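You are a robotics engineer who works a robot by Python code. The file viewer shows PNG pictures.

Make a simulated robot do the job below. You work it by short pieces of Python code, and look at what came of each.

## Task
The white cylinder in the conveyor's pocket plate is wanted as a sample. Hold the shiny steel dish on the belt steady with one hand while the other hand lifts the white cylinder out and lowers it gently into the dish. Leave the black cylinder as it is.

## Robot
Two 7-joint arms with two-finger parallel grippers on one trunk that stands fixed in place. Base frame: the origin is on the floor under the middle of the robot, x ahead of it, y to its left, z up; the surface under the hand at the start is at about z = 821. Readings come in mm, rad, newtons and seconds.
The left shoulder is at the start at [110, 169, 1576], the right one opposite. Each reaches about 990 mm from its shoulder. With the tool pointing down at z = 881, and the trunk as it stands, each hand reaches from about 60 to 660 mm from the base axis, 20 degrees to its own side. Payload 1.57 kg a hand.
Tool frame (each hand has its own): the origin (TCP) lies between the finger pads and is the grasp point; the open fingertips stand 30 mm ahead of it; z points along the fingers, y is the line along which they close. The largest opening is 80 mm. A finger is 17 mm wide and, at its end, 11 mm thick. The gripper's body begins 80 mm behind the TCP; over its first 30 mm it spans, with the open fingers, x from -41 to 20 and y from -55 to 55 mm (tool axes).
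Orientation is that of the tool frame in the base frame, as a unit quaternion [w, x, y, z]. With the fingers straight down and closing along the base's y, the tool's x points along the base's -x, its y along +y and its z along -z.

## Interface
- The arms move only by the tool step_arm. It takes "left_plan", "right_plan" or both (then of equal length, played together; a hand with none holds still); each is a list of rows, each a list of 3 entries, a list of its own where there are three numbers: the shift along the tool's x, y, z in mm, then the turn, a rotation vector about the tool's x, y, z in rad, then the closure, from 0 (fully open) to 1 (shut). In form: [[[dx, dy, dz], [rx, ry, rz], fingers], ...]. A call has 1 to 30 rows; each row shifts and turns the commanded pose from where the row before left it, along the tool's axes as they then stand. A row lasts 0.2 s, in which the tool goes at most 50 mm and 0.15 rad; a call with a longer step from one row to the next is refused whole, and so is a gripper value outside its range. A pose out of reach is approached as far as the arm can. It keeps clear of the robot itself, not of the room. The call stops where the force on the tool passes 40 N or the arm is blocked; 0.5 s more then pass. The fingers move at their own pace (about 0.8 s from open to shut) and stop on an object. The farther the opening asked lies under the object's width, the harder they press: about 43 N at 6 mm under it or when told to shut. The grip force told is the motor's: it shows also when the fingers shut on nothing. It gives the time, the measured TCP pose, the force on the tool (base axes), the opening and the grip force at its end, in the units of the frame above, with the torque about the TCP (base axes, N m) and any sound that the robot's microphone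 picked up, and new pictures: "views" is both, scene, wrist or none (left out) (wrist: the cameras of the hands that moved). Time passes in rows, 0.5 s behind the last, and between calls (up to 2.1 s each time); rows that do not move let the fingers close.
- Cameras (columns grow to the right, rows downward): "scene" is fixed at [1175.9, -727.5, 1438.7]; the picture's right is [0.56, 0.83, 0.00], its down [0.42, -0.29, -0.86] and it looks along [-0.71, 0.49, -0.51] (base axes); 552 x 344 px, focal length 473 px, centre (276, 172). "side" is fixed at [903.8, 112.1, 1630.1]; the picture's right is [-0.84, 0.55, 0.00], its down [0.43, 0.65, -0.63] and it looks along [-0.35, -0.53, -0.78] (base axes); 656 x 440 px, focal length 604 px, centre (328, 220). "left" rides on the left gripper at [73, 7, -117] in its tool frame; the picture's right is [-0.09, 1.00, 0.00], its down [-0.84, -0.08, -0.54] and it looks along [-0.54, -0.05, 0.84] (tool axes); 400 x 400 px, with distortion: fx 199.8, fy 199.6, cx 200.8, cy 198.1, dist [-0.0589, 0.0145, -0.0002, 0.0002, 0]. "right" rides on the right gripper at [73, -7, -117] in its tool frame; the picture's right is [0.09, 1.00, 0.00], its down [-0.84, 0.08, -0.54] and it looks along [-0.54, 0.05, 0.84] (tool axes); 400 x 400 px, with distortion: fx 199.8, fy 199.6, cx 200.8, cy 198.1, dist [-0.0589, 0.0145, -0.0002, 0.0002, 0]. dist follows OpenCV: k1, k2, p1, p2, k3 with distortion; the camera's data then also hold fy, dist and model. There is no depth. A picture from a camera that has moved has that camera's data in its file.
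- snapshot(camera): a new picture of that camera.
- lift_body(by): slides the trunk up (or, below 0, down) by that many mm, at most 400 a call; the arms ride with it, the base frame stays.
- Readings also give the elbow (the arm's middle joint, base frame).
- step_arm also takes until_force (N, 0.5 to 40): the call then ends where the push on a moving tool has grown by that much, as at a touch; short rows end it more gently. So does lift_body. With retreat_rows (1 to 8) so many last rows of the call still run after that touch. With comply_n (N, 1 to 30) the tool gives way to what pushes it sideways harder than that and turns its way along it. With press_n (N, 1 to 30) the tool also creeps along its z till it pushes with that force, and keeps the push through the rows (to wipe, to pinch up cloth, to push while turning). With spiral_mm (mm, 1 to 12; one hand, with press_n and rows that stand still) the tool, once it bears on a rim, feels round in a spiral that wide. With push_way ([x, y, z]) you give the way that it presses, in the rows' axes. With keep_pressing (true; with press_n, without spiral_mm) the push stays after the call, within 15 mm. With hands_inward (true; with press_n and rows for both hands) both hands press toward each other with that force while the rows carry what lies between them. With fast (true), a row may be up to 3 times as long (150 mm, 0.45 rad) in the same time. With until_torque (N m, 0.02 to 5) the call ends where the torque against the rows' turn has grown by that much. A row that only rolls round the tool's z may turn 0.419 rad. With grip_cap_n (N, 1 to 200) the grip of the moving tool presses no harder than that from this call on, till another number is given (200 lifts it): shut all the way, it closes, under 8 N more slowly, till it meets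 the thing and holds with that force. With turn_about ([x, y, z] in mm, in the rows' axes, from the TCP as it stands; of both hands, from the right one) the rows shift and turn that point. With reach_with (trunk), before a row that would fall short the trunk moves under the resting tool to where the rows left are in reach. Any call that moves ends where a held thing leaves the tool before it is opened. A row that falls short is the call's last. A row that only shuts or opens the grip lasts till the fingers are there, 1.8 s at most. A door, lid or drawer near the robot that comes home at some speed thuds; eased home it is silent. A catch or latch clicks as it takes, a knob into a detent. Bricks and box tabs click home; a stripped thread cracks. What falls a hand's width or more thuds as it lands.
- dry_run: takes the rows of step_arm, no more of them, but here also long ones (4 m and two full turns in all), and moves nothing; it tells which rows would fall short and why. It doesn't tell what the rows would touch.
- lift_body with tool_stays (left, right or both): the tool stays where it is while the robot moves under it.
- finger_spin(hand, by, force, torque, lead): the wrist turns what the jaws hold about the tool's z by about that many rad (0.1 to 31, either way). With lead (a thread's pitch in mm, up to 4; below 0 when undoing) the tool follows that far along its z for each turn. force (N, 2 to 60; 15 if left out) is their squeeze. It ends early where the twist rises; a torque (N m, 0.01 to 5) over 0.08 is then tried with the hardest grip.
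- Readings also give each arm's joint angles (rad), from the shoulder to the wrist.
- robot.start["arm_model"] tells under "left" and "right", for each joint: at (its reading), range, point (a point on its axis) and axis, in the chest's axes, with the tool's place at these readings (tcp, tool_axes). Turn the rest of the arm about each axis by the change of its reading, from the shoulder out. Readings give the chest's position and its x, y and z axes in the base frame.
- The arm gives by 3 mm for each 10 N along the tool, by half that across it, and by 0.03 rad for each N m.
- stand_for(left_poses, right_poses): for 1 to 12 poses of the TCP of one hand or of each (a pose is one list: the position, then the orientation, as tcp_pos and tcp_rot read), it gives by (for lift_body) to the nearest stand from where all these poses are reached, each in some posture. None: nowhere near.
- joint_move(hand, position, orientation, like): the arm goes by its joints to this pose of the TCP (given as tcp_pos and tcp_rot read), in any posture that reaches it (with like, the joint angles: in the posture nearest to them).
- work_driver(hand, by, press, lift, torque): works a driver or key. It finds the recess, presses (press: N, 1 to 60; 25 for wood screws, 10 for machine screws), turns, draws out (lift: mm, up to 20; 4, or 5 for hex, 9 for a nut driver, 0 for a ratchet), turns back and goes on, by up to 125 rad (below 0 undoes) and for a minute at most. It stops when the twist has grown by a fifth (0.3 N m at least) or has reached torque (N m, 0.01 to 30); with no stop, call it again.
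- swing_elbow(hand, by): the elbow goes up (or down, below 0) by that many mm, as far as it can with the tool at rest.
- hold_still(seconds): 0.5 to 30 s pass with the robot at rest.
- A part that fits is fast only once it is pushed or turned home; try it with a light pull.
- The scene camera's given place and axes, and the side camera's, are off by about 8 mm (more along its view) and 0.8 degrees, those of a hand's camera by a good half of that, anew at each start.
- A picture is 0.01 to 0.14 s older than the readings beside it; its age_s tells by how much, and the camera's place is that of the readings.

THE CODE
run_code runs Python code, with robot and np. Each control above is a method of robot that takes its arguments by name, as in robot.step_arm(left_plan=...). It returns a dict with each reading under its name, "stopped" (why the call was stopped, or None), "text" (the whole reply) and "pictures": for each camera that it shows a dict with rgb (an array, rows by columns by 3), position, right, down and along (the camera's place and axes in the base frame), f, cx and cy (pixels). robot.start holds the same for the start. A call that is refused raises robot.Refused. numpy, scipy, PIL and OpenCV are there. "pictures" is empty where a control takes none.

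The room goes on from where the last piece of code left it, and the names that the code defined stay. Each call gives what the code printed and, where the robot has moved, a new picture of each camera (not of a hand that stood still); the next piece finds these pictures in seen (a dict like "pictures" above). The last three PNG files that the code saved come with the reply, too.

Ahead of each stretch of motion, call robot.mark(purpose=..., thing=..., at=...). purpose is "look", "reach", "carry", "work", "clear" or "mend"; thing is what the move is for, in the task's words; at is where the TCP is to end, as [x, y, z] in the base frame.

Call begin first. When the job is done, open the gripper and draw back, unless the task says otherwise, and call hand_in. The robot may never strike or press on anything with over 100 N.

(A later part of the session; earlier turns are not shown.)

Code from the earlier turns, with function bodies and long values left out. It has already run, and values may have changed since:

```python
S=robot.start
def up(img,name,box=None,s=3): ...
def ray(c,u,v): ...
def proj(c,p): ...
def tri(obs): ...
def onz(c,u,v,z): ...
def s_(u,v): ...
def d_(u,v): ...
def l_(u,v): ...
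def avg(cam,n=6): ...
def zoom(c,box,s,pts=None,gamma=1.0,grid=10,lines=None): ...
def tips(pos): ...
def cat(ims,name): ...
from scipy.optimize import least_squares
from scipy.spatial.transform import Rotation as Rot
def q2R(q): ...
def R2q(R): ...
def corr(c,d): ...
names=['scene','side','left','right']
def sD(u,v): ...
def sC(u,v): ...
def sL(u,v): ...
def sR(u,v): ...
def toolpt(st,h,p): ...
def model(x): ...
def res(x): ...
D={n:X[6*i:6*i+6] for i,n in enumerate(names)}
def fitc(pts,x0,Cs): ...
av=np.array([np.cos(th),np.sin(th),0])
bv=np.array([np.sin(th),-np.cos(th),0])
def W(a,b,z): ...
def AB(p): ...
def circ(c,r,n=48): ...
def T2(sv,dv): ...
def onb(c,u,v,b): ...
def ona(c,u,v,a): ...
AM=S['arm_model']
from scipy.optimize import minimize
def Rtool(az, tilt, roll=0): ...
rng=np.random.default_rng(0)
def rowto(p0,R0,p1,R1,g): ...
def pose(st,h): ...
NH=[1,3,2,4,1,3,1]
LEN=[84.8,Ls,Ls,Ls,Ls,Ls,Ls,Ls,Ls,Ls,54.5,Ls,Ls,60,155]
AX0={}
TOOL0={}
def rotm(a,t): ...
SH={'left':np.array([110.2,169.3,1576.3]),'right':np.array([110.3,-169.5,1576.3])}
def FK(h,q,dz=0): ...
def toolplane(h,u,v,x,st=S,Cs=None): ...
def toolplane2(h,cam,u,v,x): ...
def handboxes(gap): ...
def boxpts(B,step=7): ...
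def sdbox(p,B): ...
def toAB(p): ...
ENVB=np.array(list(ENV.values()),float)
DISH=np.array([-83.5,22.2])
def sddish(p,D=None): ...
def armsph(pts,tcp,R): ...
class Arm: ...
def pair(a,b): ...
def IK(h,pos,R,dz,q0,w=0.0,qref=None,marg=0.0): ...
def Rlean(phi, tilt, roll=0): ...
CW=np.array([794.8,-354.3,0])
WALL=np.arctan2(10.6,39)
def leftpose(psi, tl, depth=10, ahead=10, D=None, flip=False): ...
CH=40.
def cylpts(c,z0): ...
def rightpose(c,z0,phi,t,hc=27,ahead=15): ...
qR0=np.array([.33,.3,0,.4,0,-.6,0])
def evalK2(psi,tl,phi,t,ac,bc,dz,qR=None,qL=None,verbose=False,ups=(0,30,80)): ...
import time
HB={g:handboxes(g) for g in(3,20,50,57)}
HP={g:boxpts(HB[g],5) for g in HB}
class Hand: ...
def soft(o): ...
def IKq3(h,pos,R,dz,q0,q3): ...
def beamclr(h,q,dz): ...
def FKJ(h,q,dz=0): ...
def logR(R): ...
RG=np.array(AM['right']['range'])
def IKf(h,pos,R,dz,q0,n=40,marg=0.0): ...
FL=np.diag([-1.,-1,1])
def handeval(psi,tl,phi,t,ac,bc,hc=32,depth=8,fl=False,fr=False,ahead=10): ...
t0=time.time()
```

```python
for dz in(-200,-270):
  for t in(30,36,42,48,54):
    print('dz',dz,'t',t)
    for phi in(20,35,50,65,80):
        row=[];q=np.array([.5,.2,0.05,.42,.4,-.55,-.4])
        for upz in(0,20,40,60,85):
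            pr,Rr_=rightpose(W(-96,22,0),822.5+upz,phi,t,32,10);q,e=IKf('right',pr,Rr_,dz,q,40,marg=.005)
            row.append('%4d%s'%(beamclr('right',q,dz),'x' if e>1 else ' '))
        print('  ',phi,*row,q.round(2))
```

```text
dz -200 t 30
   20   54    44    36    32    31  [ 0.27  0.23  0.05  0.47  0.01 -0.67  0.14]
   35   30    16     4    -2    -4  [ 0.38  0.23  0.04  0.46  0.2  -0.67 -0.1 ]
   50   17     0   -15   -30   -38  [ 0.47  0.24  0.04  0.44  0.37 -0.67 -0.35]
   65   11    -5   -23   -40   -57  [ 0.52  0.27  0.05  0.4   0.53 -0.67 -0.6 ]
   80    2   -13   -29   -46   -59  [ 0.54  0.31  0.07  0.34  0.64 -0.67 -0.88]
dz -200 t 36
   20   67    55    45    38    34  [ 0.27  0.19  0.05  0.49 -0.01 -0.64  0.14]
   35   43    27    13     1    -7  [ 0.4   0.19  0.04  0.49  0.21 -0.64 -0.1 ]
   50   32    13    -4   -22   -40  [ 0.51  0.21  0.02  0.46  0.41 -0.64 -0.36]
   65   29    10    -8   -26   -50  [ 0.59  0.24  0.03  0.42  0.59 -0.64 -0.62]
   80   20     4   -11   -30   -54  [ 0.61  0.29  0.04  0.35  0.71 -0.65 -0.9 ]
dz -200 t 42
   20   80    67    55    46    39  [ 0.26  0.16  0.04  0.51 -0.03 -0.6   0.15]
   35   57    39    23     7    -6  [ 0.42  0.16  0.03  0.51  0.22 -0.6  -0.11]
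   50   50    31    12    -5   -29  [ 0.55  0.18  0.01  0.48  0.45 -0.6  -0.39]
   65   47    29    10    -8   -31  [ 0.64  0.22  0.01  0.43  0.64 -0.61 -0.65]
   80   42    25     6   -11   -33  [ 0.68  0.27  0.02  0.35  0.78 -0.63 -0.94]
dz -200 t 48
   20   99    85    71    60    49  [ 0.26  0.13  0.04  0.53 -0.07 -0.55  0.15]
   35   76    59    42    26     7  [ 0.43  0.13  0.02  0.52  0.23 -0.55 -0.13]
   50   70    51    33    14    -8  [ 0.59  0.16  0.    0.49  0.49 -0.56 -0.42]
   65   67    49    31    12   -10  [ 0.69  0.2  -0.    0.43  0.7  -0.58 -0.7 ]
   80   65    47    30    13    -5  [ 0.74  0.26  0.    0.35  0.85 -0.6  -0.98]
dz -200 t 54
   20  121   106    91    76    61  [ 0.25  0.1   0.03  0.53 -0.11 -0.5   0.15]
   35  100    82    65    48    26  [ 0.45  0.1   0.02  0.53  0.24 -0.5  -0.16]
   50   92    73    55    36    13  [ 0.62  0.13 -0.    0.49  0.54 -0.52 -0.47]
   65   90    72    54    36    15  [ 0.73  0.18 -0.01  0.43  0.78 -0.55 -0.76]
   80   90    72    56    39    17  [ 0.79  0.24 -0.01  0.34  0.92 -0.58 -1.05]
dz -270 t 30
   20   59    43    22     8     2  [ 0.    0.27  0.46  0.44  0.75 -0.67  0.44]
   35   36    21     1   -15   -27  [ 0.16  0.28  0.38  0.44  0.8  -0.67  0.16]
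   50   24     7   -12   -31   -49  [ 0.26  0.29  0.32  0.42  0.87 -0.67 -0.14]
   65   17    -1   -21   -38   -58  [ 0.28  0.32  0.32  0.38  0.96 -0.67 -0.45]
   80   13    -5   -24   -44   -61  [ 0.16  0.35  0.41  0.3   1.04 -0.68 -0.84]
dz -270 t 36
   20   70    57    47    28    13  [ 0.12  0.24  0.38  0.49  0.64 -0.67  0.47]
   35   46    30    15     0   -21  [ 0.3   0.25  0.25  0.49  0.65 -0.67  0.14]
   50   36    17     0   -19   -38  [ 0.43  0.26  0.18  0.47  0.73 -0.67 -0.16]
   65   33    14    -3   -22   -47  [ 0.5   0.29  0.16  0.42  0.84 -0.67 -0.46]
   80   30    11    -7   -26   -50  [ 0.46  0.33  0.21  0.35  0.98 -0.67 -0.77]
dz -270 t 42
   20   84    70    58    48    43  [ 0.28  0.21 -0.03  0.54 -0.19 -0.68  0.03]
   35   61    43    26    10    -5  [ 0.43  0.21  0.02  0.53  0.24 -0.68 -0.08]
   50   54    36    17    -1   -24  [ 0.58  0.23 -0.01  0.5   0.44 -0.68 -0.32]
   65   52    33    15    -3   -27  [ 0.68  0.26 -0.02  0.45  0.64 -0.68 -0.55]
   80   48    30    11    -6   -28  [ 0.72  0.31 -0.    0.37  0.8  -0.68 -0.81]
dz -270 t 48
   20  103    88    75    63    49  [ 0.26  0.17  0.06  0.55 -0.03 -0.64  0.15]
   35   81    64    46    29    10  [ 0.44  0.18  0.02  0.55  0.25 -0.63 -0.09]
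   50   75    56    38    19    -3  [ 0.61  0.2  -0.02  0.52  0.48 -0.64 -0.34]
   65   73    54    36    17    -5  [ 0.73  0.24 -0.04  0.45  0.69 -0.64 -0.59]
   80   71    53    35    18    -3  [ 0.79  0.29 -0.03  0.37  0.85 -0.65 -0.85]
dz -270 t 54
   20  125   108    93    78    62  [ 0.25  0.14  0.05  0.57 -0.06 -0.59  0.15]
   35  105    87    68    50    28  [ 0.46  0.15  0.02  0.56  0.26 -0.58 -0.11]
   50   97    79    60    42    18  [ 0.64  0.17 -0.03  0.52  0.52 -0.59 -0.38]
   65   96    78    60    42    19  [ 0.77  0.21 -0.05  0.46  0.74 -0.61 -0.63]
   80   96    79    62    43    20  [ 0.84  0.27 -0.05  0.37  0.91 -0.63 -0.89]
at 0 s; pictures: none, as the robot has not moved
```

```python
def leftpose(psi,tl,dp=17,D=None,rimz=861,Rr0=62.3,flip=False):
    D=DISH if D is None else D
    ps=np.radians(psi);out=-np.cos(ps)*av-np.sin(ps)*bv;tan=np.sin(ps)*av-np.cos(ps)*bv;Z=np.array([0,0,1.])
    upw=np.cos(WALL)*Z+np.sin(WALL)*out;n=np.cos(WALL)*out-np.sin(WALL)*Z;T=np.radians(tl)
    fr=17*np.cos(T) if dp>17*np.sin(T) else dp/np.tan(T);bk=dp*np.tan(T);half=(fr+bk)/2;sA=half-fr;sag=half**2/(2*62)
    z=-(np.cos(T)*upw+np.sin(T)*tan);y=-n;x=np.cross(y,z);R=np.stack([x,y,z],1)
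    A=W(D[0],D[1],rimz)+Rr0*out-sA*tan-dp*upw-n*sag/2
    return A-8.5*x-30*z,(R@FL if flip else R),sag+1
for g in(4,5,6,7,8,22):HB[g]=handboxes(g);HP[g]=boxpts(HB[g],5)
def cylsurf(c,Rc):
    return np.concatenate([circ([0,0,z],25,24) for z in(0,13,27,CH)])@Rc.T+c
def rightpose2(ac,bc,upz,phi,t,ex=0,hc=32,ahead=11,fr=False):
    # ex: extra lean (deg) of hand and cylinder together, about the grip point
    R0=Rlean(phi,t);R=Rlean(phi,t+ex);Rc=R@R0.T;g=W(ac,bc,822.5+upz+hc)
    return g-(30-ahead)*R[:,2],(R@FL if fr else R),g-Rc[:,2]*hc,Rc
def handeval(psi,tl,phi,t,ac,bc,upz=0,ex=0,fr=False,dp=16,g=57):
    pl,Rl,gp=leftpose(psi,tl,dp);a=Hand(pl,Rl,int(np.clip(np.ceil(gp),3,8)));ao=Hand(pl,Rl,22);o={}
    o['Lenv']=min(sdbox(toAB(ao.P),ENVB[[0,1,2,3,7]]).min(),30)
    pr,Rr_,cb,Rc=rightpose2(ac,bc,upz,phi,t,ex,fr=fr);b=Hand(pr,Rr_,g);pb=toAB(b.P)
    o['Rplate']=sdbox(pb,ENVB[[1,2]]).min();o['Rdish']=sddish(pb).min()
    o['hands']=min(a.sd(b.P).min(),b.sd(a.P).min(),(a.sd(b.c)-b.r).min())
    cp=cylsurf(cb,Rc);o['cylL']=a.sd(cp).min();cq=toAB(cp);o['cylplate']=sdbox(cq,ENVB[2:3]).min() if upz>0 else -61.6-ac-25
    o['cyldish']=49-np.hypot(ac-DISH[0],bc-DISH[1])-25 if upz==0 else sddish(cq).min()
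    return o
for phi,t,fr in((60,36,0),(75,36,0),(90,36,0),(60,42,0),(75,42,0),(90,42,0),(60,42,1),(75,42,1)):
    for psi0,tl0 in((0,62),(45,30)):
        s=minimize(lambda x:soft(handeval(x[0],min(x[1],72),phi,t,x[2],x[3],fr=fr)),[psi0,tl0,-96,26],method='Nelder-Mead',options=dict(maxfev=90,initial_simplex=np.array([psi0,tl0,-96,26])+np.r_[np.zeros((1,4)),np.diag([10,8,3,4])]))
        x=s.x
        print(phi,t,fr,x.round(),{k:round(v) for k,v in handeval(x[0],min(x[1],72),phi,t,x[2],x[3],fr=fr).items()})
```

```text
60 36 0 [ 16.  67. -95.  25.] {'Lenv': 12, 'Rplate': 18, 'Rdish': 8, 'hands': 11, 'cylL': 10, 'cylplate': 8, 'cyldish': 12}
60 36 0 [ 16.  67. -95.  26.] {'Lenv': 12, 'Rplate': 18, 'Rdish': 7, 'hands': 11, 'cylL': 10, 'cylplate': 8, 'cyldish': 12}
75 36 0 [  1.  67. -94.  27.] {'Lenv': 19, 'Rplate': 25, 'Rdish': 9, 'hands': 10, 'cylL': 9, 'cylplate': 8, 'cyldish': 12}
75 36 0 [ 42.  47. -93.  34.] {'Lenv': 4, 'Rplate': 24, 'Rdish': 3, 'hands': 6, 'cylL': 23, 'cylplate': 7, 'cyldish': 9}
90 36 0 [-13.  67. -94.  28.] {'Lenv': 14, 'Rplate': 33, 'Rdish': 9, 'hands': 9, 'cylL': 9, 'cylplate': 7, 'cyldish': 12}
90 36 0 [ 36.  47. -92.  34.] {'Lenv': 8, 'Rplate': 31, 'Rdish': 5, 'hands': 6, 'cylL': 22, 'cylplate': 5, 'cyldish': 10}
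60 42 0 [ 13.  70. -93.  29.] {'Lenv': 11, 'Rplate': 18, 'Rdish': 6, 'hands': 8, 'cylL': 11, 'cylplate': 7, 'cyldish': 12}
60 42 0 [ 37.  60. -91.  34.] {'Lenv': 6, 'Rplate': 16, 'Rdish': 4, 'hands': 5, 'cylL': 21, 'cylplate': 4, 'cyldish': 10}
75 42 0 [ -2.  70. -93.  31.] {'Lenv': 12, 'Rplate': 24, 'Rdish': 6, 'hands': 7, 'cylL': 9, 'cylplate': 6, 'cyldish': 11}
75 42 0 [ 40.  53. -92.  34.] {'Lenv': 5, 'Rplate': 24, 'Rdish': 4, 'hands': 5, 'cylL': 23, 'cylplate': 5, 'cyldish': 10}
90 42 0 [-13.  70. -92.  26.] {'Lenv': 9, 'Rplate': 31, 'Rdish': 9, 'hands': 5, 'cylL': 12, 'cylplate': 5, 'cyldish': 15}
90 42 0 [ 39.  40. -91.  35.] {'Lenv': 7, 'Rplate': 31, 'Rdish': 4, 'hands': 5, 'cylL': 25, 'cylplate': 5, 'cyldish': 9}
60 42 1 [ 13.  70. -93.  29.] {'Lenv': 11, 'Rplate': 18, 'Rdish': 6, 'hands': 8, 'cylL': 11, 'cylplate': 7, 'cyldish': 12}
60 42 1 [ 37.  60. -91.  34.] {'Lenv': 6, 'Rplate': 16, 'Rdish': 4, 'hands': 5, 'cylL': 21, 'cylplate': 4, 'cyldish': 10}
75 42 1 [ -2.  70. -93.  31.] {'Lenv': 12, 'Rplate': 24, 'Rdish': 6, 'hands': 7, 'cylL': 9, 'cylplate': 6, 'cyldish': 11}
75 42 1 [ 40.  53. -92.  34.] {'Lenv': 5, 'Rplate': 24, 'Rdish': 4, 'hands': 5, 'cylL': 23, 'cylplate': 5, 'cyldish': 10}
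at 0 s; pictures: none, as the robot has not moved
```

```python
DZ=-200;TT=37
pl,Rl,gp=leftpose(15,66,16);print(AB(pl),Rl,gp)
for dz in(-160,-200,-240,-280):
    qL,e=IKf('left',pl,Rl,dz,np.array([-.75,.3,0,.3,0,-.3,-.4]));print(dz,qL,e,toAB(FK('left',qL,dz)[2][[0,3,9,13]]).round().tolist())
qL,e=IKf('left',pl,Rl,DZ,np.array([-.75,.3,0,.3,0,-.3,-.4]));LA=Arm('left',qL,DZ,6,(pl,Rl))
def fulleval(phi,ex,ac,bc,upz,g=50):
    o=handeval(15,66,phi,TT,ac,bc,upz,ex,g=g);o.pop('Lenv')
    pr,Rr_,_,_=rightpose2(ac,bc,upz,phi,TT,ex);q,e=IKf('right',pr,Rr_,DZ,np.array([.5,.2,0.05,.42,.4,-.55,-.4]),marg=.005)
    o['beam']=beamclr('right',q,DZ);t_,R_,pts=FK('right',q,DZ);c,r=armsph(pts,t_,R_);o['arms']=(LA.sd(c)-r).min();return o,q,e
wt2={'Rplate':1,'Rdish':.8,'hands':1.3,'cylL':1,'cylplate':1,'cyldish':.7,'beam':2.5,'arms':2}
def soft2(o):
    v=np.array([o[k]/wt2[k] for k in wt2]);return np.log(np.exp(-v/1.5).sum())*1.5
x=np.array([58,2,-95,25.])
for upz in(0,15,30,45,60,75,90):
    xp=x.copy()
    s=minimize(lambda x:soft2(fulleval(x[0],x[1] if upz else 0,x[2],x[3],upz)[0])+.03*abs(x[1])+.001*((x-xp)**2).sum(),x,method='Nelder-Mead',options=dict(maxfev=110,initial_simplex=x+np.r_[np.zeros((1,4)),np.diag([-8,4,3,4])]))
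    x=s.x;o,q,e=fulleval(x[0],x[1] if upz else 0,x[2],x[3],upz);print(upz,x.round(),{k:round(v) for k,v in o.items()},q.round(2),round(e,1))
```

```text
[-140.514   -2.848  865.314] [[ 0.006  0.837  0.547]
 [ 0.472  0.48  -0.739]
 [-0.882  0.262 -0.392]] 4.702051896995192
-160 [-0.757  0.367 -0.004 -0.032  2.455 -0.081 -2.829] 0.5898256348189815 [[-116.0, -754.0, 1416.0], [-114.0, -695.0, 1235.0], [-107.0, -392.0, 1069.0], [-112.0, -199.0, 950.0]]
-200 [-0.569  0.293 -0.121  0.117  0.429 -0.08  -0.918] 0.012370681963613808 [[-116.0, -754.0, 1376.0], [-106.0, -707.0, 1188.0], [-104.0, -418.0, 1007.0], [-112.0, -199.0, 950.0]]
-240 [-0.663  0.273 -0.069  0.193  0.27  -0.153 -0.687] 0.0021458978330325088 [[-116.0, -754.0, 1336.0], [-111.0, -709.0, 1147.0], [-109.0, -423.0, 969.0], [-112.0, -199.0, 950.0]]
-280 [-0.685  0.268 -0.059  0.24   0.203 -0.208 -0.595] 0.011048949253593877 [[-116.0, -754.0, 1296.0], [-112.0, -710.0, 1106.0], [-110.0, -422.0, 940.0], [-112.0, -199.0, 950.0]]
0 [ 60.  -0. -95.  29.] {'Rplate': 19, 'Rdish': 8, 'hands': 11, 'cylL': 10, 'cylplate': 9, 'cyldish': 10, 'beam': 33, 'arms': 40} [ 0.53  0.2   0.05  0.38  0.54 -0.54 -0.66] 0.0
15 [ 61.   6. -96.  31.] {'Rplate': 12, 'Rdish': 10, 'hands': 15, 'cylL': 11, 'cylplate': 11, 'cyldish': 15, 'beam': 38, 'arms': 46} [ 0.6   0.19  0.03  0.39  0.61 -0.53 -0.71] 0.0
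30 [  72.   12. -100.   38.] {'Rplate': 14, 'Rdish': 11, 'hands': 18, 'cylL': 13, 'cylplate': 13, 'cyldish': 13, 'beam': 42, 'arms': 73} [ 0.71  0.22  0.01  0.34  0.79 -0.53 -0.98] 0.0
45 [  71.   15. -106.   41.] {'Rplate': 20, 'Rdish': 24, 'hands': 27, 'cylL': 14, 'cylplate': 14, 'cyldish': 12, 'beam': 44, 'arms': 84} [ 0.75  0.22  0.    0.34  0.83 -0.53 -1.  ] 0.0
60 [  65.   21. -118.   58.] {'Rplate': 34, 'Rdish': 41, 'hands': 42, 'cylL': 23, 'cylplate': 22, 'cyldish': 15, 'beam': 60, 'arms': 94} [ 0.8   0.2  -0.01  0.35  0.87 -0.5  -0.97] 0.0
75 [  83.   87. -204.  117.] {'Rplate': 103, 'Rdish': 87, 'hands': 91, 'cylL': 92, 'cylplate': 110, 'cyldish': 74, 'beam': 174, 'arms': 143} [ 0.92  0.25  0.01  0.04  2.49 -0.56 -1.98] 161.5
90 [  83.   92. -227.  129.] {'Rplate': 117, 'Rdish': 117, 'hands': 119, 'cylL': 119, 'cylplate': 134, 'cyldish': 104, 'beam': 177, 'arms': 147} [ 0.91  0.26  0.01  0.03  2.53 -0.57 -1.96] 157.6
at 0 s; pictures: none, as the robot has not moved
```

```python
DZ=-240
from scipy.spatial.transform import Slerp
from scipy.interpolate import CubicSpline, PchipInterpolator
def rows_from(poses,grips):
    return [rowto(poses[i][0],poses[i][1],poses[i+1][0],poses[i+1][1],grips[i] if hasattr(grips,'__len__') else grips) for i in range(len(poses)-1)]
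def spline(keys,n,ts=None,ease=True):
    ps=np.array([k[0] for k in keys]);R0=keys[0][1];rv=np.array([Rot.from_matrix(k[1]@R0.T).as_rotvec() for k in keys])
    if ts is None:
        d=np.maximum(np.linalg.norm(np.diff(ps,axis=0),axis=1)/50,np.linalg.norm(np.diff(rv,axis=0),axis=1)/.15)+1e-6;ts=np.r_[0,np.cumsum(d)]/d.sum()
    f=PchipInterpolator(ts,np.c_[ps,rv]) if len(keys)>2 else (lambda u:np.c_[ps,rv][0]+np.outer(u,np.c_[ps,rv][1]-np.c_[ps,rv][0]))
    u=np.linspace(0,1,n+1)
    if ease:u=.45*u+.55*(3*u**2-2*u**3)
    Y=f(u);return [(y[:3],Rot.from_rotvec(y[3:]).as_matrix()@R0) for y in Y]
def track(h,poses,q,dz):
    qs=[];es=[]
    for p,R in poses:
        q,e=IKf(h,p,R,dz,q,60);qs.append(q);es.append(e)
    return np.array(qs),np.array(es)
def graspR(phi=32,t=TT,top=933.7,c=CW):
    R=Rlean(phi,t);return np.array([c[0],c[1],top-8])-19*R[:,2],R
pg,Rg=graspR();preR=(pg-45*Rg[:,2]+[0,0,40],Rg);print(AB(pg),AB(preR[0]))
up_=np.array([0,0,-DZ])
keysR=[pose(S,'right'),(W(-375,20,1200),Rlean(35,28)),(W(-290,45,1258),Rlean(28,48)),(W(-160,55,1265),Rlean(28,45)),(preR[0]+up_,Rg)]
PR=spline(keysR,16);qs,es=track('right',PR,np.array(S['right_joint angles']),0)
for (p,R),q,e in zip(PR,qs,es):
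    b=Arm('right',q,0,80);dh,da=b.env();print(AB(p).round(),q.round(2),round(e,1),dh[4].round(),da[4].round())
print(robot.dry_run(right_plan=rows_from(PR,0))['text'])
```

```text
[ -6.028  90.341 940.874] [ -20.379   67.374 1016.813]
[-386.   -1. 1109.] [ 0.06  0.28  0.63  0.22  0.79 -0.68 -0.8 ] 1.3 54.0 86.0
[-387.    1. 1120.] [ 0.15  0.26  0.63  0.26  0.92 -0.68 -0.71] 4.3 57.0 96.0
[-388.    3. 1134.] [ 0.25  0.25  0.63  0.29  1.06 -0.68 -0.61] 2.4 57.0 110.0
[-387.    7. 1150.] [ 0.34  0.25  0.63  0.32  1.18 -0.67 -0.52] 0.0 55.0 125.0
[-383.   11. 1169.] [ 0.43  0.24  0.63  0.35  1.3  -0.65 -0.42] 0.0 47.0 139.0
[-378.   17. 1189.] [ 0.52  0.24  0.63  0.38  1.4  -0.62 -0.32] 0.0 40.0 150.0
[-369.   24. 1211.] [ 0.6   0.23  0.63  0.42  1.48 -0.58 -0.22] 0.0 28.0 158.0
[-340.   33. 1237.] [ 0.66  0.21  0.63  0.46  1.51 -0.51 -0.04] 0.0 25.0 154.0
[-301.   43. 1256.] [ 0.63  0.2   0.63  0.49  1.44 -0.47  0.12] 0.0 45.0 145.0
[-262.   49. 1261.] [ 0.52  0.21  0.63  0.49  1.36 -0.48  0.2 ] 0.0 50.0 140.0
[-217.   52. 1264.] [ 0.37  0.22  0.63  0.48  1.27 -0.5   0.27] 0.0 53.0 143.0
[-172.   54. 1265.] [ 0.22  0.23  0.62  0.46  1.16 -0.52  0.3 ] 0.0 64.0 148.0
[-132.   57. 1265.] [ 0.07  0.24  0.61  0.43  1.06 -0.54  0.29] 0.0 91.0 135.0
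[ -97.   60. 1263.] [-0.07  0.26  0.59  0.39  0.94 -0.55  0.23] 0.0 119.0 125.0
[ -65.   63. 1261.] [-0.18  0.29  0.56  0.35  0.82 -0.56  0.15] 0.0 138.0 127.0
[ -40.   66. 1259.] [-0.26  0.32  0.54  0.31  0.7  -0.56  0.07] 0.0 157.0 135.0
[ -20.   67. 1257.] [-0.3   0.35  0.51  0.28  0.6  -0.55  0.01] 0.0 171.0 145.0
every row is in reach
at 0 s; pictures: scene, side
```

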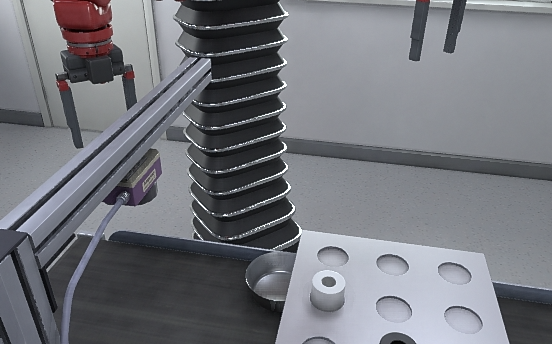

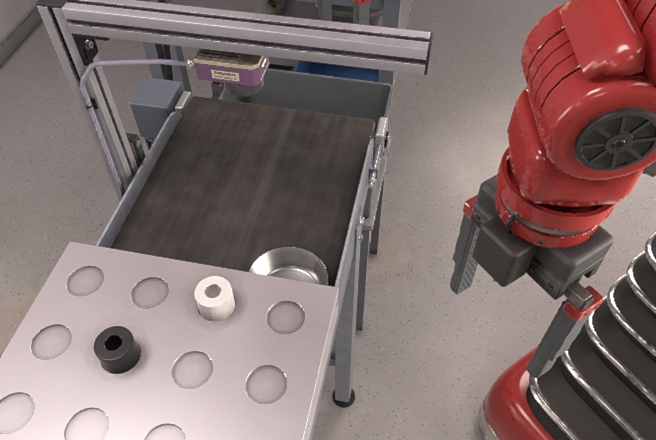

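```python
def wallup(psi):
    ps=np.radians(psi);out=-np.cos(ps)*av-np.sin(ps)*bv;return np.cos(WALL)*np.array([0,0,1.])+np.sin(WALL)*out
preL=(pl+[0,0,55]-25*Rl[:,2],Rl);print(AB(preL[0]))
def sh_(P_):return (P_[0]+up_,P_[1])
keysL=[pose(S,'left'),sh_(preL)]
PL=spline(keysL,16);ql,el=track('left',PL,np.array(S['left_joint angles']),0)
for i in range(17):
    a=Arm('left',ql[i],0,80 if i<8 else 24);b=Arm('right',qs[i],0,80);dh,da=a.env();print(AB(PL[i][0]).round(),ql[i].round(2),round(el[i],1),dh[4].round(),da[4].round(),np.round(pair(a,b)))
print(robot.dry_run(left_plan=rows_from(PL,0),right_plan=rows_from(PR,0))['text'])
def placeR(upz,phi=60,ac=None,bc=None,ex=None):
    ac=-95-4*min(upz,40)/40 if ac is None else ac;bc=28+7*min(upz,40)/40 if bc is None else bc;ex=20*upz/85 if ex is None else ex
    return rightpose2(ac,bc,upz,phi,TT,ex)[:2]
seqR=[PR[0],PR[4],PR[8],PR[12],PR[16],PR[16],sh_((pg,Rg)),sh_((pg+[0,0,25],Rg))]+[sh_(placeR(u)) for u in(92,60,30,15,0)]
seqL=[PL[0],PL[4],PL[8],PL[12],PL[16]]+[sh_((pl,Rl))]*8
print(robot.dry_run(left_plan=rows_from(seqL,[0,0,.5,.7]+[.95]*8),right_plan=rows_from(seqR,[0]*6+[.37]*6))['text'])
```

```text
[-137.179  -25.599  930.126]
[ 132. -232. 1218.] [ 0.31  0.58 -0.44  0.03  0.14 -0.6   0.58] 0.0 339.0 391.0 [319. 219.]
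[ 122. -225. 1217.] [ 0.36  0.58 -0.48  0.03  0.13 -0.59  0.59] 0.0 328.0 379.0 [323. 219.]
[ 110. -215. 1215.] [ 0.41  0.58 -0.53  0.04  0.12 -0.57  0.59] 0.0 313.0 364.0 [325. 219.]
[  95. -204. 1212.] [ 0.47  0.58 -0.59  0.03  0.11 -0.54  0.58] 0.0 295.0 346.0 [318. 219.]
[  78. -191. 1209.] [ 0.45  0.47 -0.63  0.12 -0.25 -0.59  0.49] 0.0 275.0 326.0 [310. 219.]
[  60. -177. 1205.] [ 0.3   0.36 -0.62  0.21 -0.59 -0.62  0.26] 0.0 254.0 304.0 [304. 219.]
[  40. -161. 1202.] [ 0.17  0.32 -0.61  0.26 -0.74 -0.6   0.09] 0.0 231.0 281.0 [299. 189.]
[  19. -145. 1198.] [ 0.11  0.28 -0.63  0.28 -0.82 -0.56 -0.02] 0.0 209.0 258.0 [295. 168.]
[  -3. -129. 1194.] [ 0.06  0.25 -0.63  0.3  -0.85 -0.52 -0.13] 0.0 206.0 234.0 [259. 146.]
[ -24. -112. 1190.] [ 0.02  0.23 -0.63  0.3  -0.85 -0.47 -0.22] 0.0 183.0 211.0 [208. 123.]
[ -45.  -96. 1187.] [ 0.    0.21 -0.63  0.29 -0.83 -0.42 -0.31] 0.0 162.0 189.0 [161. 105.]
[ -65.  -81. 1183.] [ 0.01  0.2  -0.63  0.28 -0.78 -0.37 -0.39] 0.0 143.0 168.0 [121.  92.]
[ -84.  -67. 1180.] [ 0.04  0.19 -0.63  0.25 -0.74 -0.33 -0.47] 0.0 126.0 149.0 [86. 83.]
[-101.  -53. 1177.] [ 0.08  0.19 -0.63  0.22 -0.68 -0.28 -0.53] 0.0 111.0 133.0 [54. 73.]
[-116.  -42. 1174.] [ 0.12  0.2  -0.62  0.19 -0.62 -0.23 -0.57] 0.0 98.0 118.0 [47. 61.]
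[-128.  -33. 1172.] [ 0.15  0.21 -0.61  0.15 -0.57 -0.19 -0.58] 0.0 87.0 107.0 [54. 56.]
[-137.  -26. 1170.] [ 0.17  0.23 -0.6   0.12 -0.52 -0.16 -0.58] 0.0 78.0 99.0 [65. 41.]
every row is in reach
every row is in reach
at 0 s; pictures: scene, side
```

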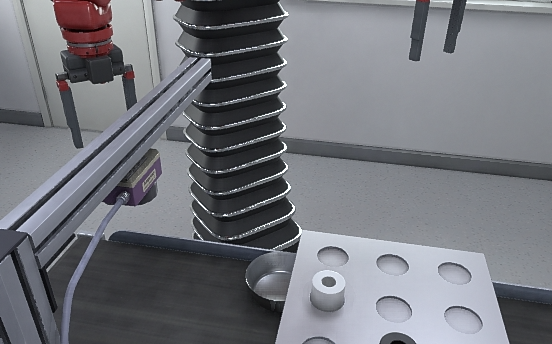

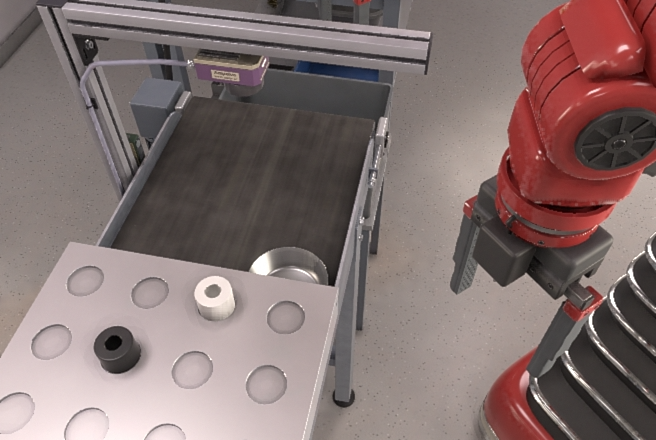

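```python
for db in(-5,-10,-15,-25,-50):
    p_,R_=placeR(0);p_=p_+db*bv+db*.3*av
    o=handeval(15,66,60,TT,-95+.3*db,28+db,g=50)
    sR_=seqR[:-1]+[sh_((p_,R_))]
    print(db,round(o['hands']),robot.dry_run(left_plan=rows_from(seqL,[0,0,.5,.7]+[.95]*8),right_plan=rows_from(sR_,[0]*6+[.37]*6))['text'])
rr=rows_from(PR,0);ll=rows_from(PL,0)
print(max(np.linalg.norm(r[0]) for r in rr+ll),max(np.linalg.norm(r[1]) for r in rr+ll))
```

```text
-5 6 every row is in reach
-10 3 every row is in reach
-15 2 every row is in reach
-25 -5 every row is in reach
-50 -9 every row is in reach
45.15839686890266 0.1722470105154194
at 0 s; pictures: scene, side
```

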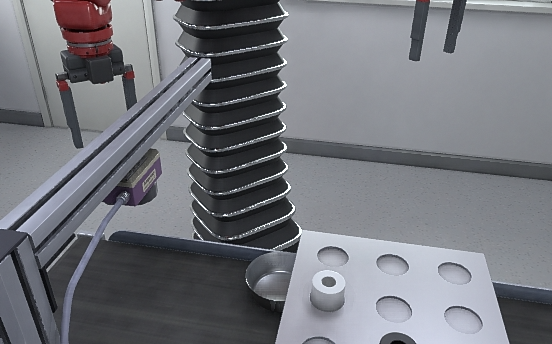

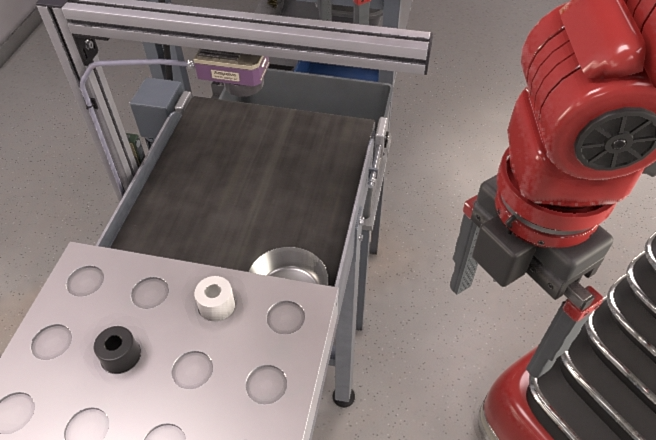

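```python
keysR=[pose(S,'right'),(W(-383,20,1205),Rlean(35,28)),(W(-300,45,1266),Rlean(28,46)),(W(-160,56,1270),Rlean(29,44)),(preR[0]+up_,Rg)]
N=21
PR=spline(keysR,N);PL=spline(keysL,N)
qs,es=track('right',PR,np.array(S['right_joint angles']),0)
print([int(Arm('right',q,0,80).env()[0][4]) for q in qs],es.max())
rr=rows_from(PR,0);ll=rows_from(PL,[0]*8+[.66]*(N-8))
print(max(np.linalg.norm(r[0]) for r in rr+ll),max(np.linalg.norm(r[1]) for r in rr+ll))
d=robot.dry_run(left_plan=ll,right_plan=rr)['text'];print(d)
CMD={'left':pose(S,'left'),'right':pose(S,'right')}
def show(r):
    print('stopped:',r['stopped'])
    for h in('left','right'):
        if h+'_tcp_pos' in r:
            p,R=pose(r,h);print(h,'ab',AB(p).round(1),'err',(AB(p)-AB(CMD[h][0])).round(1),logR(R@CMD[h][1].T).round(3),'F',r[h+'_wrist_force'],'T',r[h+'_wrist_torque'],'gap',r[h+'_finger_gap'],r[h+'_finger_force'],'q',r[h+'_joint angles'])
    print('chest',r.get('chest position'),'t',r['t'],[ (k,r[k]) for k in r if 'sound' in k])
if d=='every row is in reach' and max(np.linalg.norm(r[1]) for r in rr+ll)<.15:
    robot.mark(purpose='reach',thing='steel dish (left hand) and white cylinder (right hand)',at=[float(v) for v in PL[-1][0]])
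    r1=robot.step_arm(left_plan=ll,right_plan=rr,views='both');CMD={'left':PL[-1],'right':PR[-1]};show(r1);print(r1['text'])
```

```text
[53, 57, 59, 59, 58, 53, 49, 44, 36, 34, 50, 55, 57, 58, 62, 78, 100, 121, 134, 148, 160, 171] 3.291663684458136
37.58611674301364 0.13181826655695095
every row is in reach
stopped: None
left ab [-137.7  -27.5 1172.5] err [-0.5 -2.   2.4] [0.    0.002 0.   ] F [-0.1, 0.0, -0.3] T [0.0, -0.01, 0.01] gap 26.9 0.1 q [-0.04, 0.209, -0.534, 0.22, -0.379, -0.223, -0.75]
right ab [ -17.9   65.2 1257.6] err [ 2.5 -2.2  0.8] [-0.001 -0.004 -0.001] F [0.0, 0.0, 0.9] T [-0.01, 0.0, -0.03] gap 80.3 0.1 q [-0.206, 0.347, 0.454, 0.318, 0.569, -0.579, 0.059]
chest [5.3, -0.5, 1482.7] t 5.8 []
t: 5.8
left_tcp_pos: [607.2, -360.9, 1172.5]
left_tcp_rot: [0.522, 0.479, 0.684, -0.175]
left_wrist_force: [-0.1, 0.0, -0.3]
left_wrist_torque: [0.0, -0.01, 0.01]
left_finger_gap: 26.9
left_finger_force: 0.1
left_joint angles: [-0.04, 0.209, -0.534, 0.22, -0.379, -0.223, -0.75]
left_elbow: [315.6, -55.3, 1248.9]
right_tcp_pos: [757.5, -342.2, 1257.6]
right_tcp_rot: [0.317, 0.109, 0.941, -0.037]
right_wrist_force: [0.0, 0.0, 0.9]
right_wrist_torque: [-0.01, 0.0, -0.03]
right_finger_gap: 80.3
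right_finger_force: 0.1
right_joint angles: [-0.206, 0.347, 0.454, 0.318, 0.569, -0.579, 0.059]
right_elbow: [443.6, -281.6, 1355.7]
left joints allow a turn about the tool's z of: [2.443, -3.665]
right joints allow a turn about the tool's z of: [2.967, -2.967]
trunk travel left (down, up): [-890.0, 0.0]
chest position: [5.3, -0.5, 1482.7]
chest axes: [[1.0, 0.0, -0.0027], [0.0, 1.0, 0.0012], [0.0027, -0.0012, 1.0]]
at 6 s; pictures: scene, right, left, side
```

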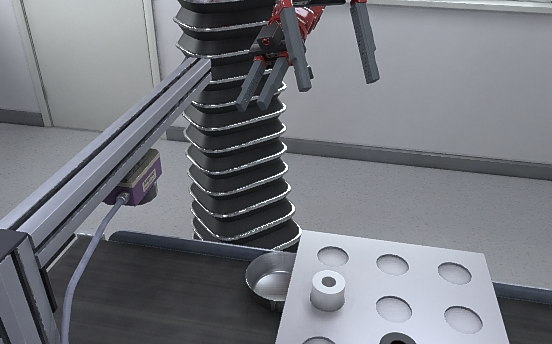

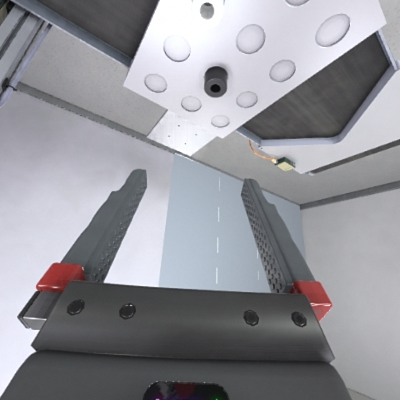

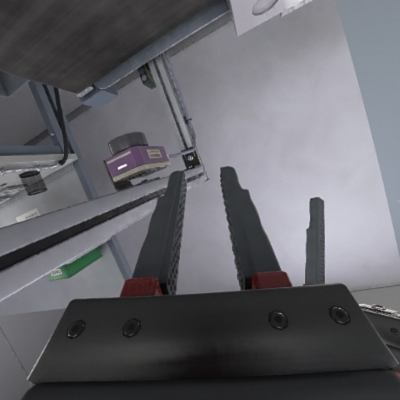

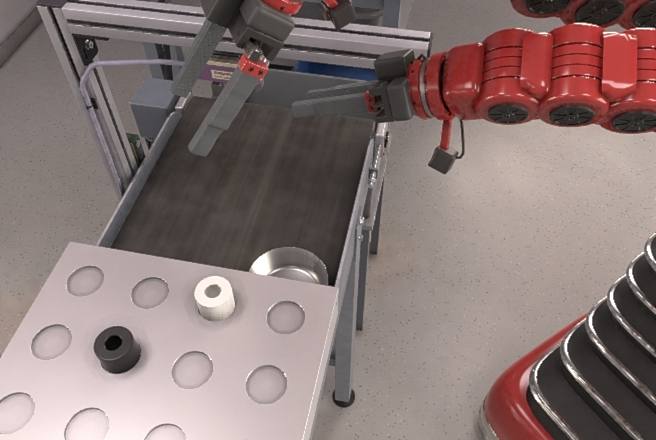

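```python
A1={k:avg(k,4) for k in names}
def dzof(r):return r['chest position'][2]-1490.7
mn=999
for d_z in(0,-60,-120,-180,-240):
    a=Arm('left',r1['left_joint angles'],dzof(r1)+d_z,27);b=Arm('right',r1['right_joint angles'],dzof(r1)+d_z,80)
    v=[a.env()[0].min(),a.env()[1].min(),b.env()[0].min(),b.env()[1].min()];mn=min(mn,min(v))
    print(d_z,np.round(v),np.round(pair(a,b)))
print(a.t+[0,0,240],r1['left_tcp_pos'],b.t+[0,0,240],r1['right_tcp_pos'])
if mn>25:
    robot.mark(purpose='reach',thing='steel dish (left hand) and white cylinder (right hand)',at=[float(v) for v in preL[0]])
    r2=robot.lift_body(by=-240)
    CMD={h:(CMD[h][0]+[0,0,-240],CMD[h][1]) for h in CMD};show(r2)
    A2={k:avg(k,5) for k in names}
```

```text
0 [ 76. 100. 174. 131.] [65. 35.]
-60 [ 70.  90. 143.  86.] [65. 35.]
-120 [ 80.  93. 125.  47.] [65. 35.]
-180 [100. 116. 124.  30.] [65. 35.]
-240 [ 61. 112.  95.  29.] [65. 35.]
[ 604.056 -359.339 1174.877] [607.2, -360.9, 1172.5] [ 754.736 -342.043 1262.903] [757.5, -342.2, 1257.6]
stopped: None
left ab [-138.1  -28.3  933.9] err [-0.9 -2.7  3.8] [0.002 0.001 0.001] F [-0.6, 0.5, 0.5] T [0.01, -0.03, -0.01] gap 26.9 0.1 q [-0.04, 0.209, -0.536, 0.222, -0.38, -0.225, -0.754]
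right ab [ -18.7   64.1 1018.1] err [ 1.7 -3.3  1.3] [-0.001 -0.004 -0.001] F [0.2, 0.5, 0.4] T [0.0, 0.0, -0.02] gap 80.3 0.0 q [-0.211, 0.347, 0.457, 0.318, 0.572, -0.581, 0.061]
chest [3.8, -1.5, 1241.6] t 9.2 []
at 9 s; pictures: scene, right, left, side
```

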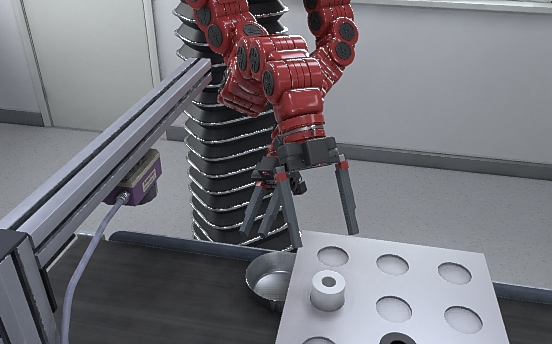

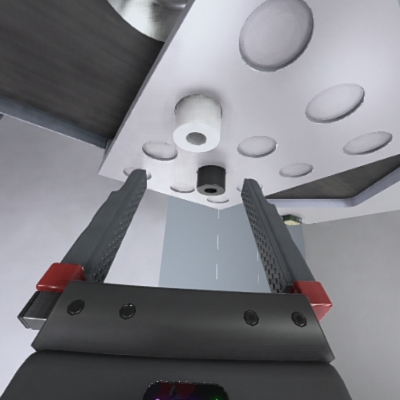

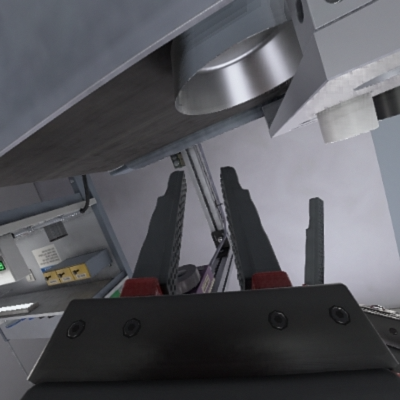

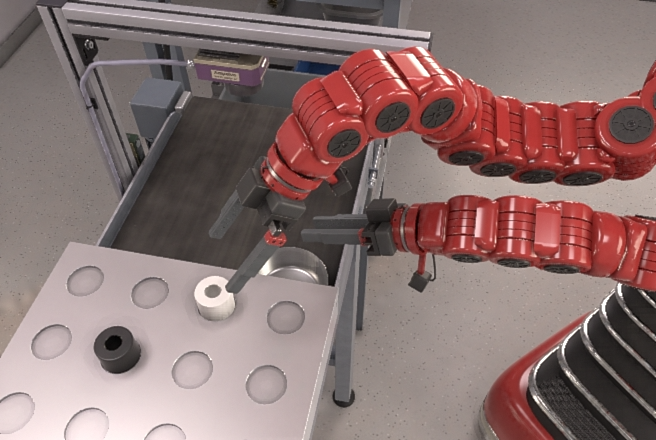

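```python
def cams(A):return {n:corr(A[n],D[n]) for n in A}
C2=cams(A2)
def seg(p,q,n=20):return np.linspace(p,q,n)
def modelpts():
    return np.r_[circ(W(DISH[0],DISH[1],861),62.8,60),circ(W(DISH[0],DISH[1],822),52,40),circ([CW[0],CW[1],933.7],25,24),circ([CW[0],CW[1],898.6],25,24),circ(W(0,0,898.6),26,24),circ(W(100,0,898.6),26,24),circ(W(100,100,898.6),26,24),circ(W(0,200,898.6),26,24),
      seg(W(-61.6,-61.2,898.6),W(-61.6,355,898.6),40),seg(W(-61.6,-61.2,898.6),W(256,-61.2,898.6),30),seg(W(-400,-46,851),W(-62,-46,851),40)]
mp=modelpts()
zoom(C2['left'],(130,0,400,200),6,proj(C2['left'],mp),gamma=.8).save('a.png')
zoom(C2['right'],(80,0,400,220),5,proj(C2['right'],mp),gamma=1.2).save('b.png')
def tipsT(st,h):
    g=st[h+'_finger_gap']/2;return np.array([toolpt(st,h,[x,s*y,30]) for s in(-1,1) for x in(-8.5,8.5) for y in(g,g+8)])
tp=np.r_[tipsT(r2,'left'),tipsT(r2,'right')]
cat([zoom(C2['scene'],(230,200,370,320),6,proj(C2['scene'],tp),gamma=.8),zoom(C2['side'],(195,195,345,325),6,proj(C2['side'],tp),gamma=.8)],'c.png')
```

```text
at 9 s; pictures: a.png, b.png, c.png
```

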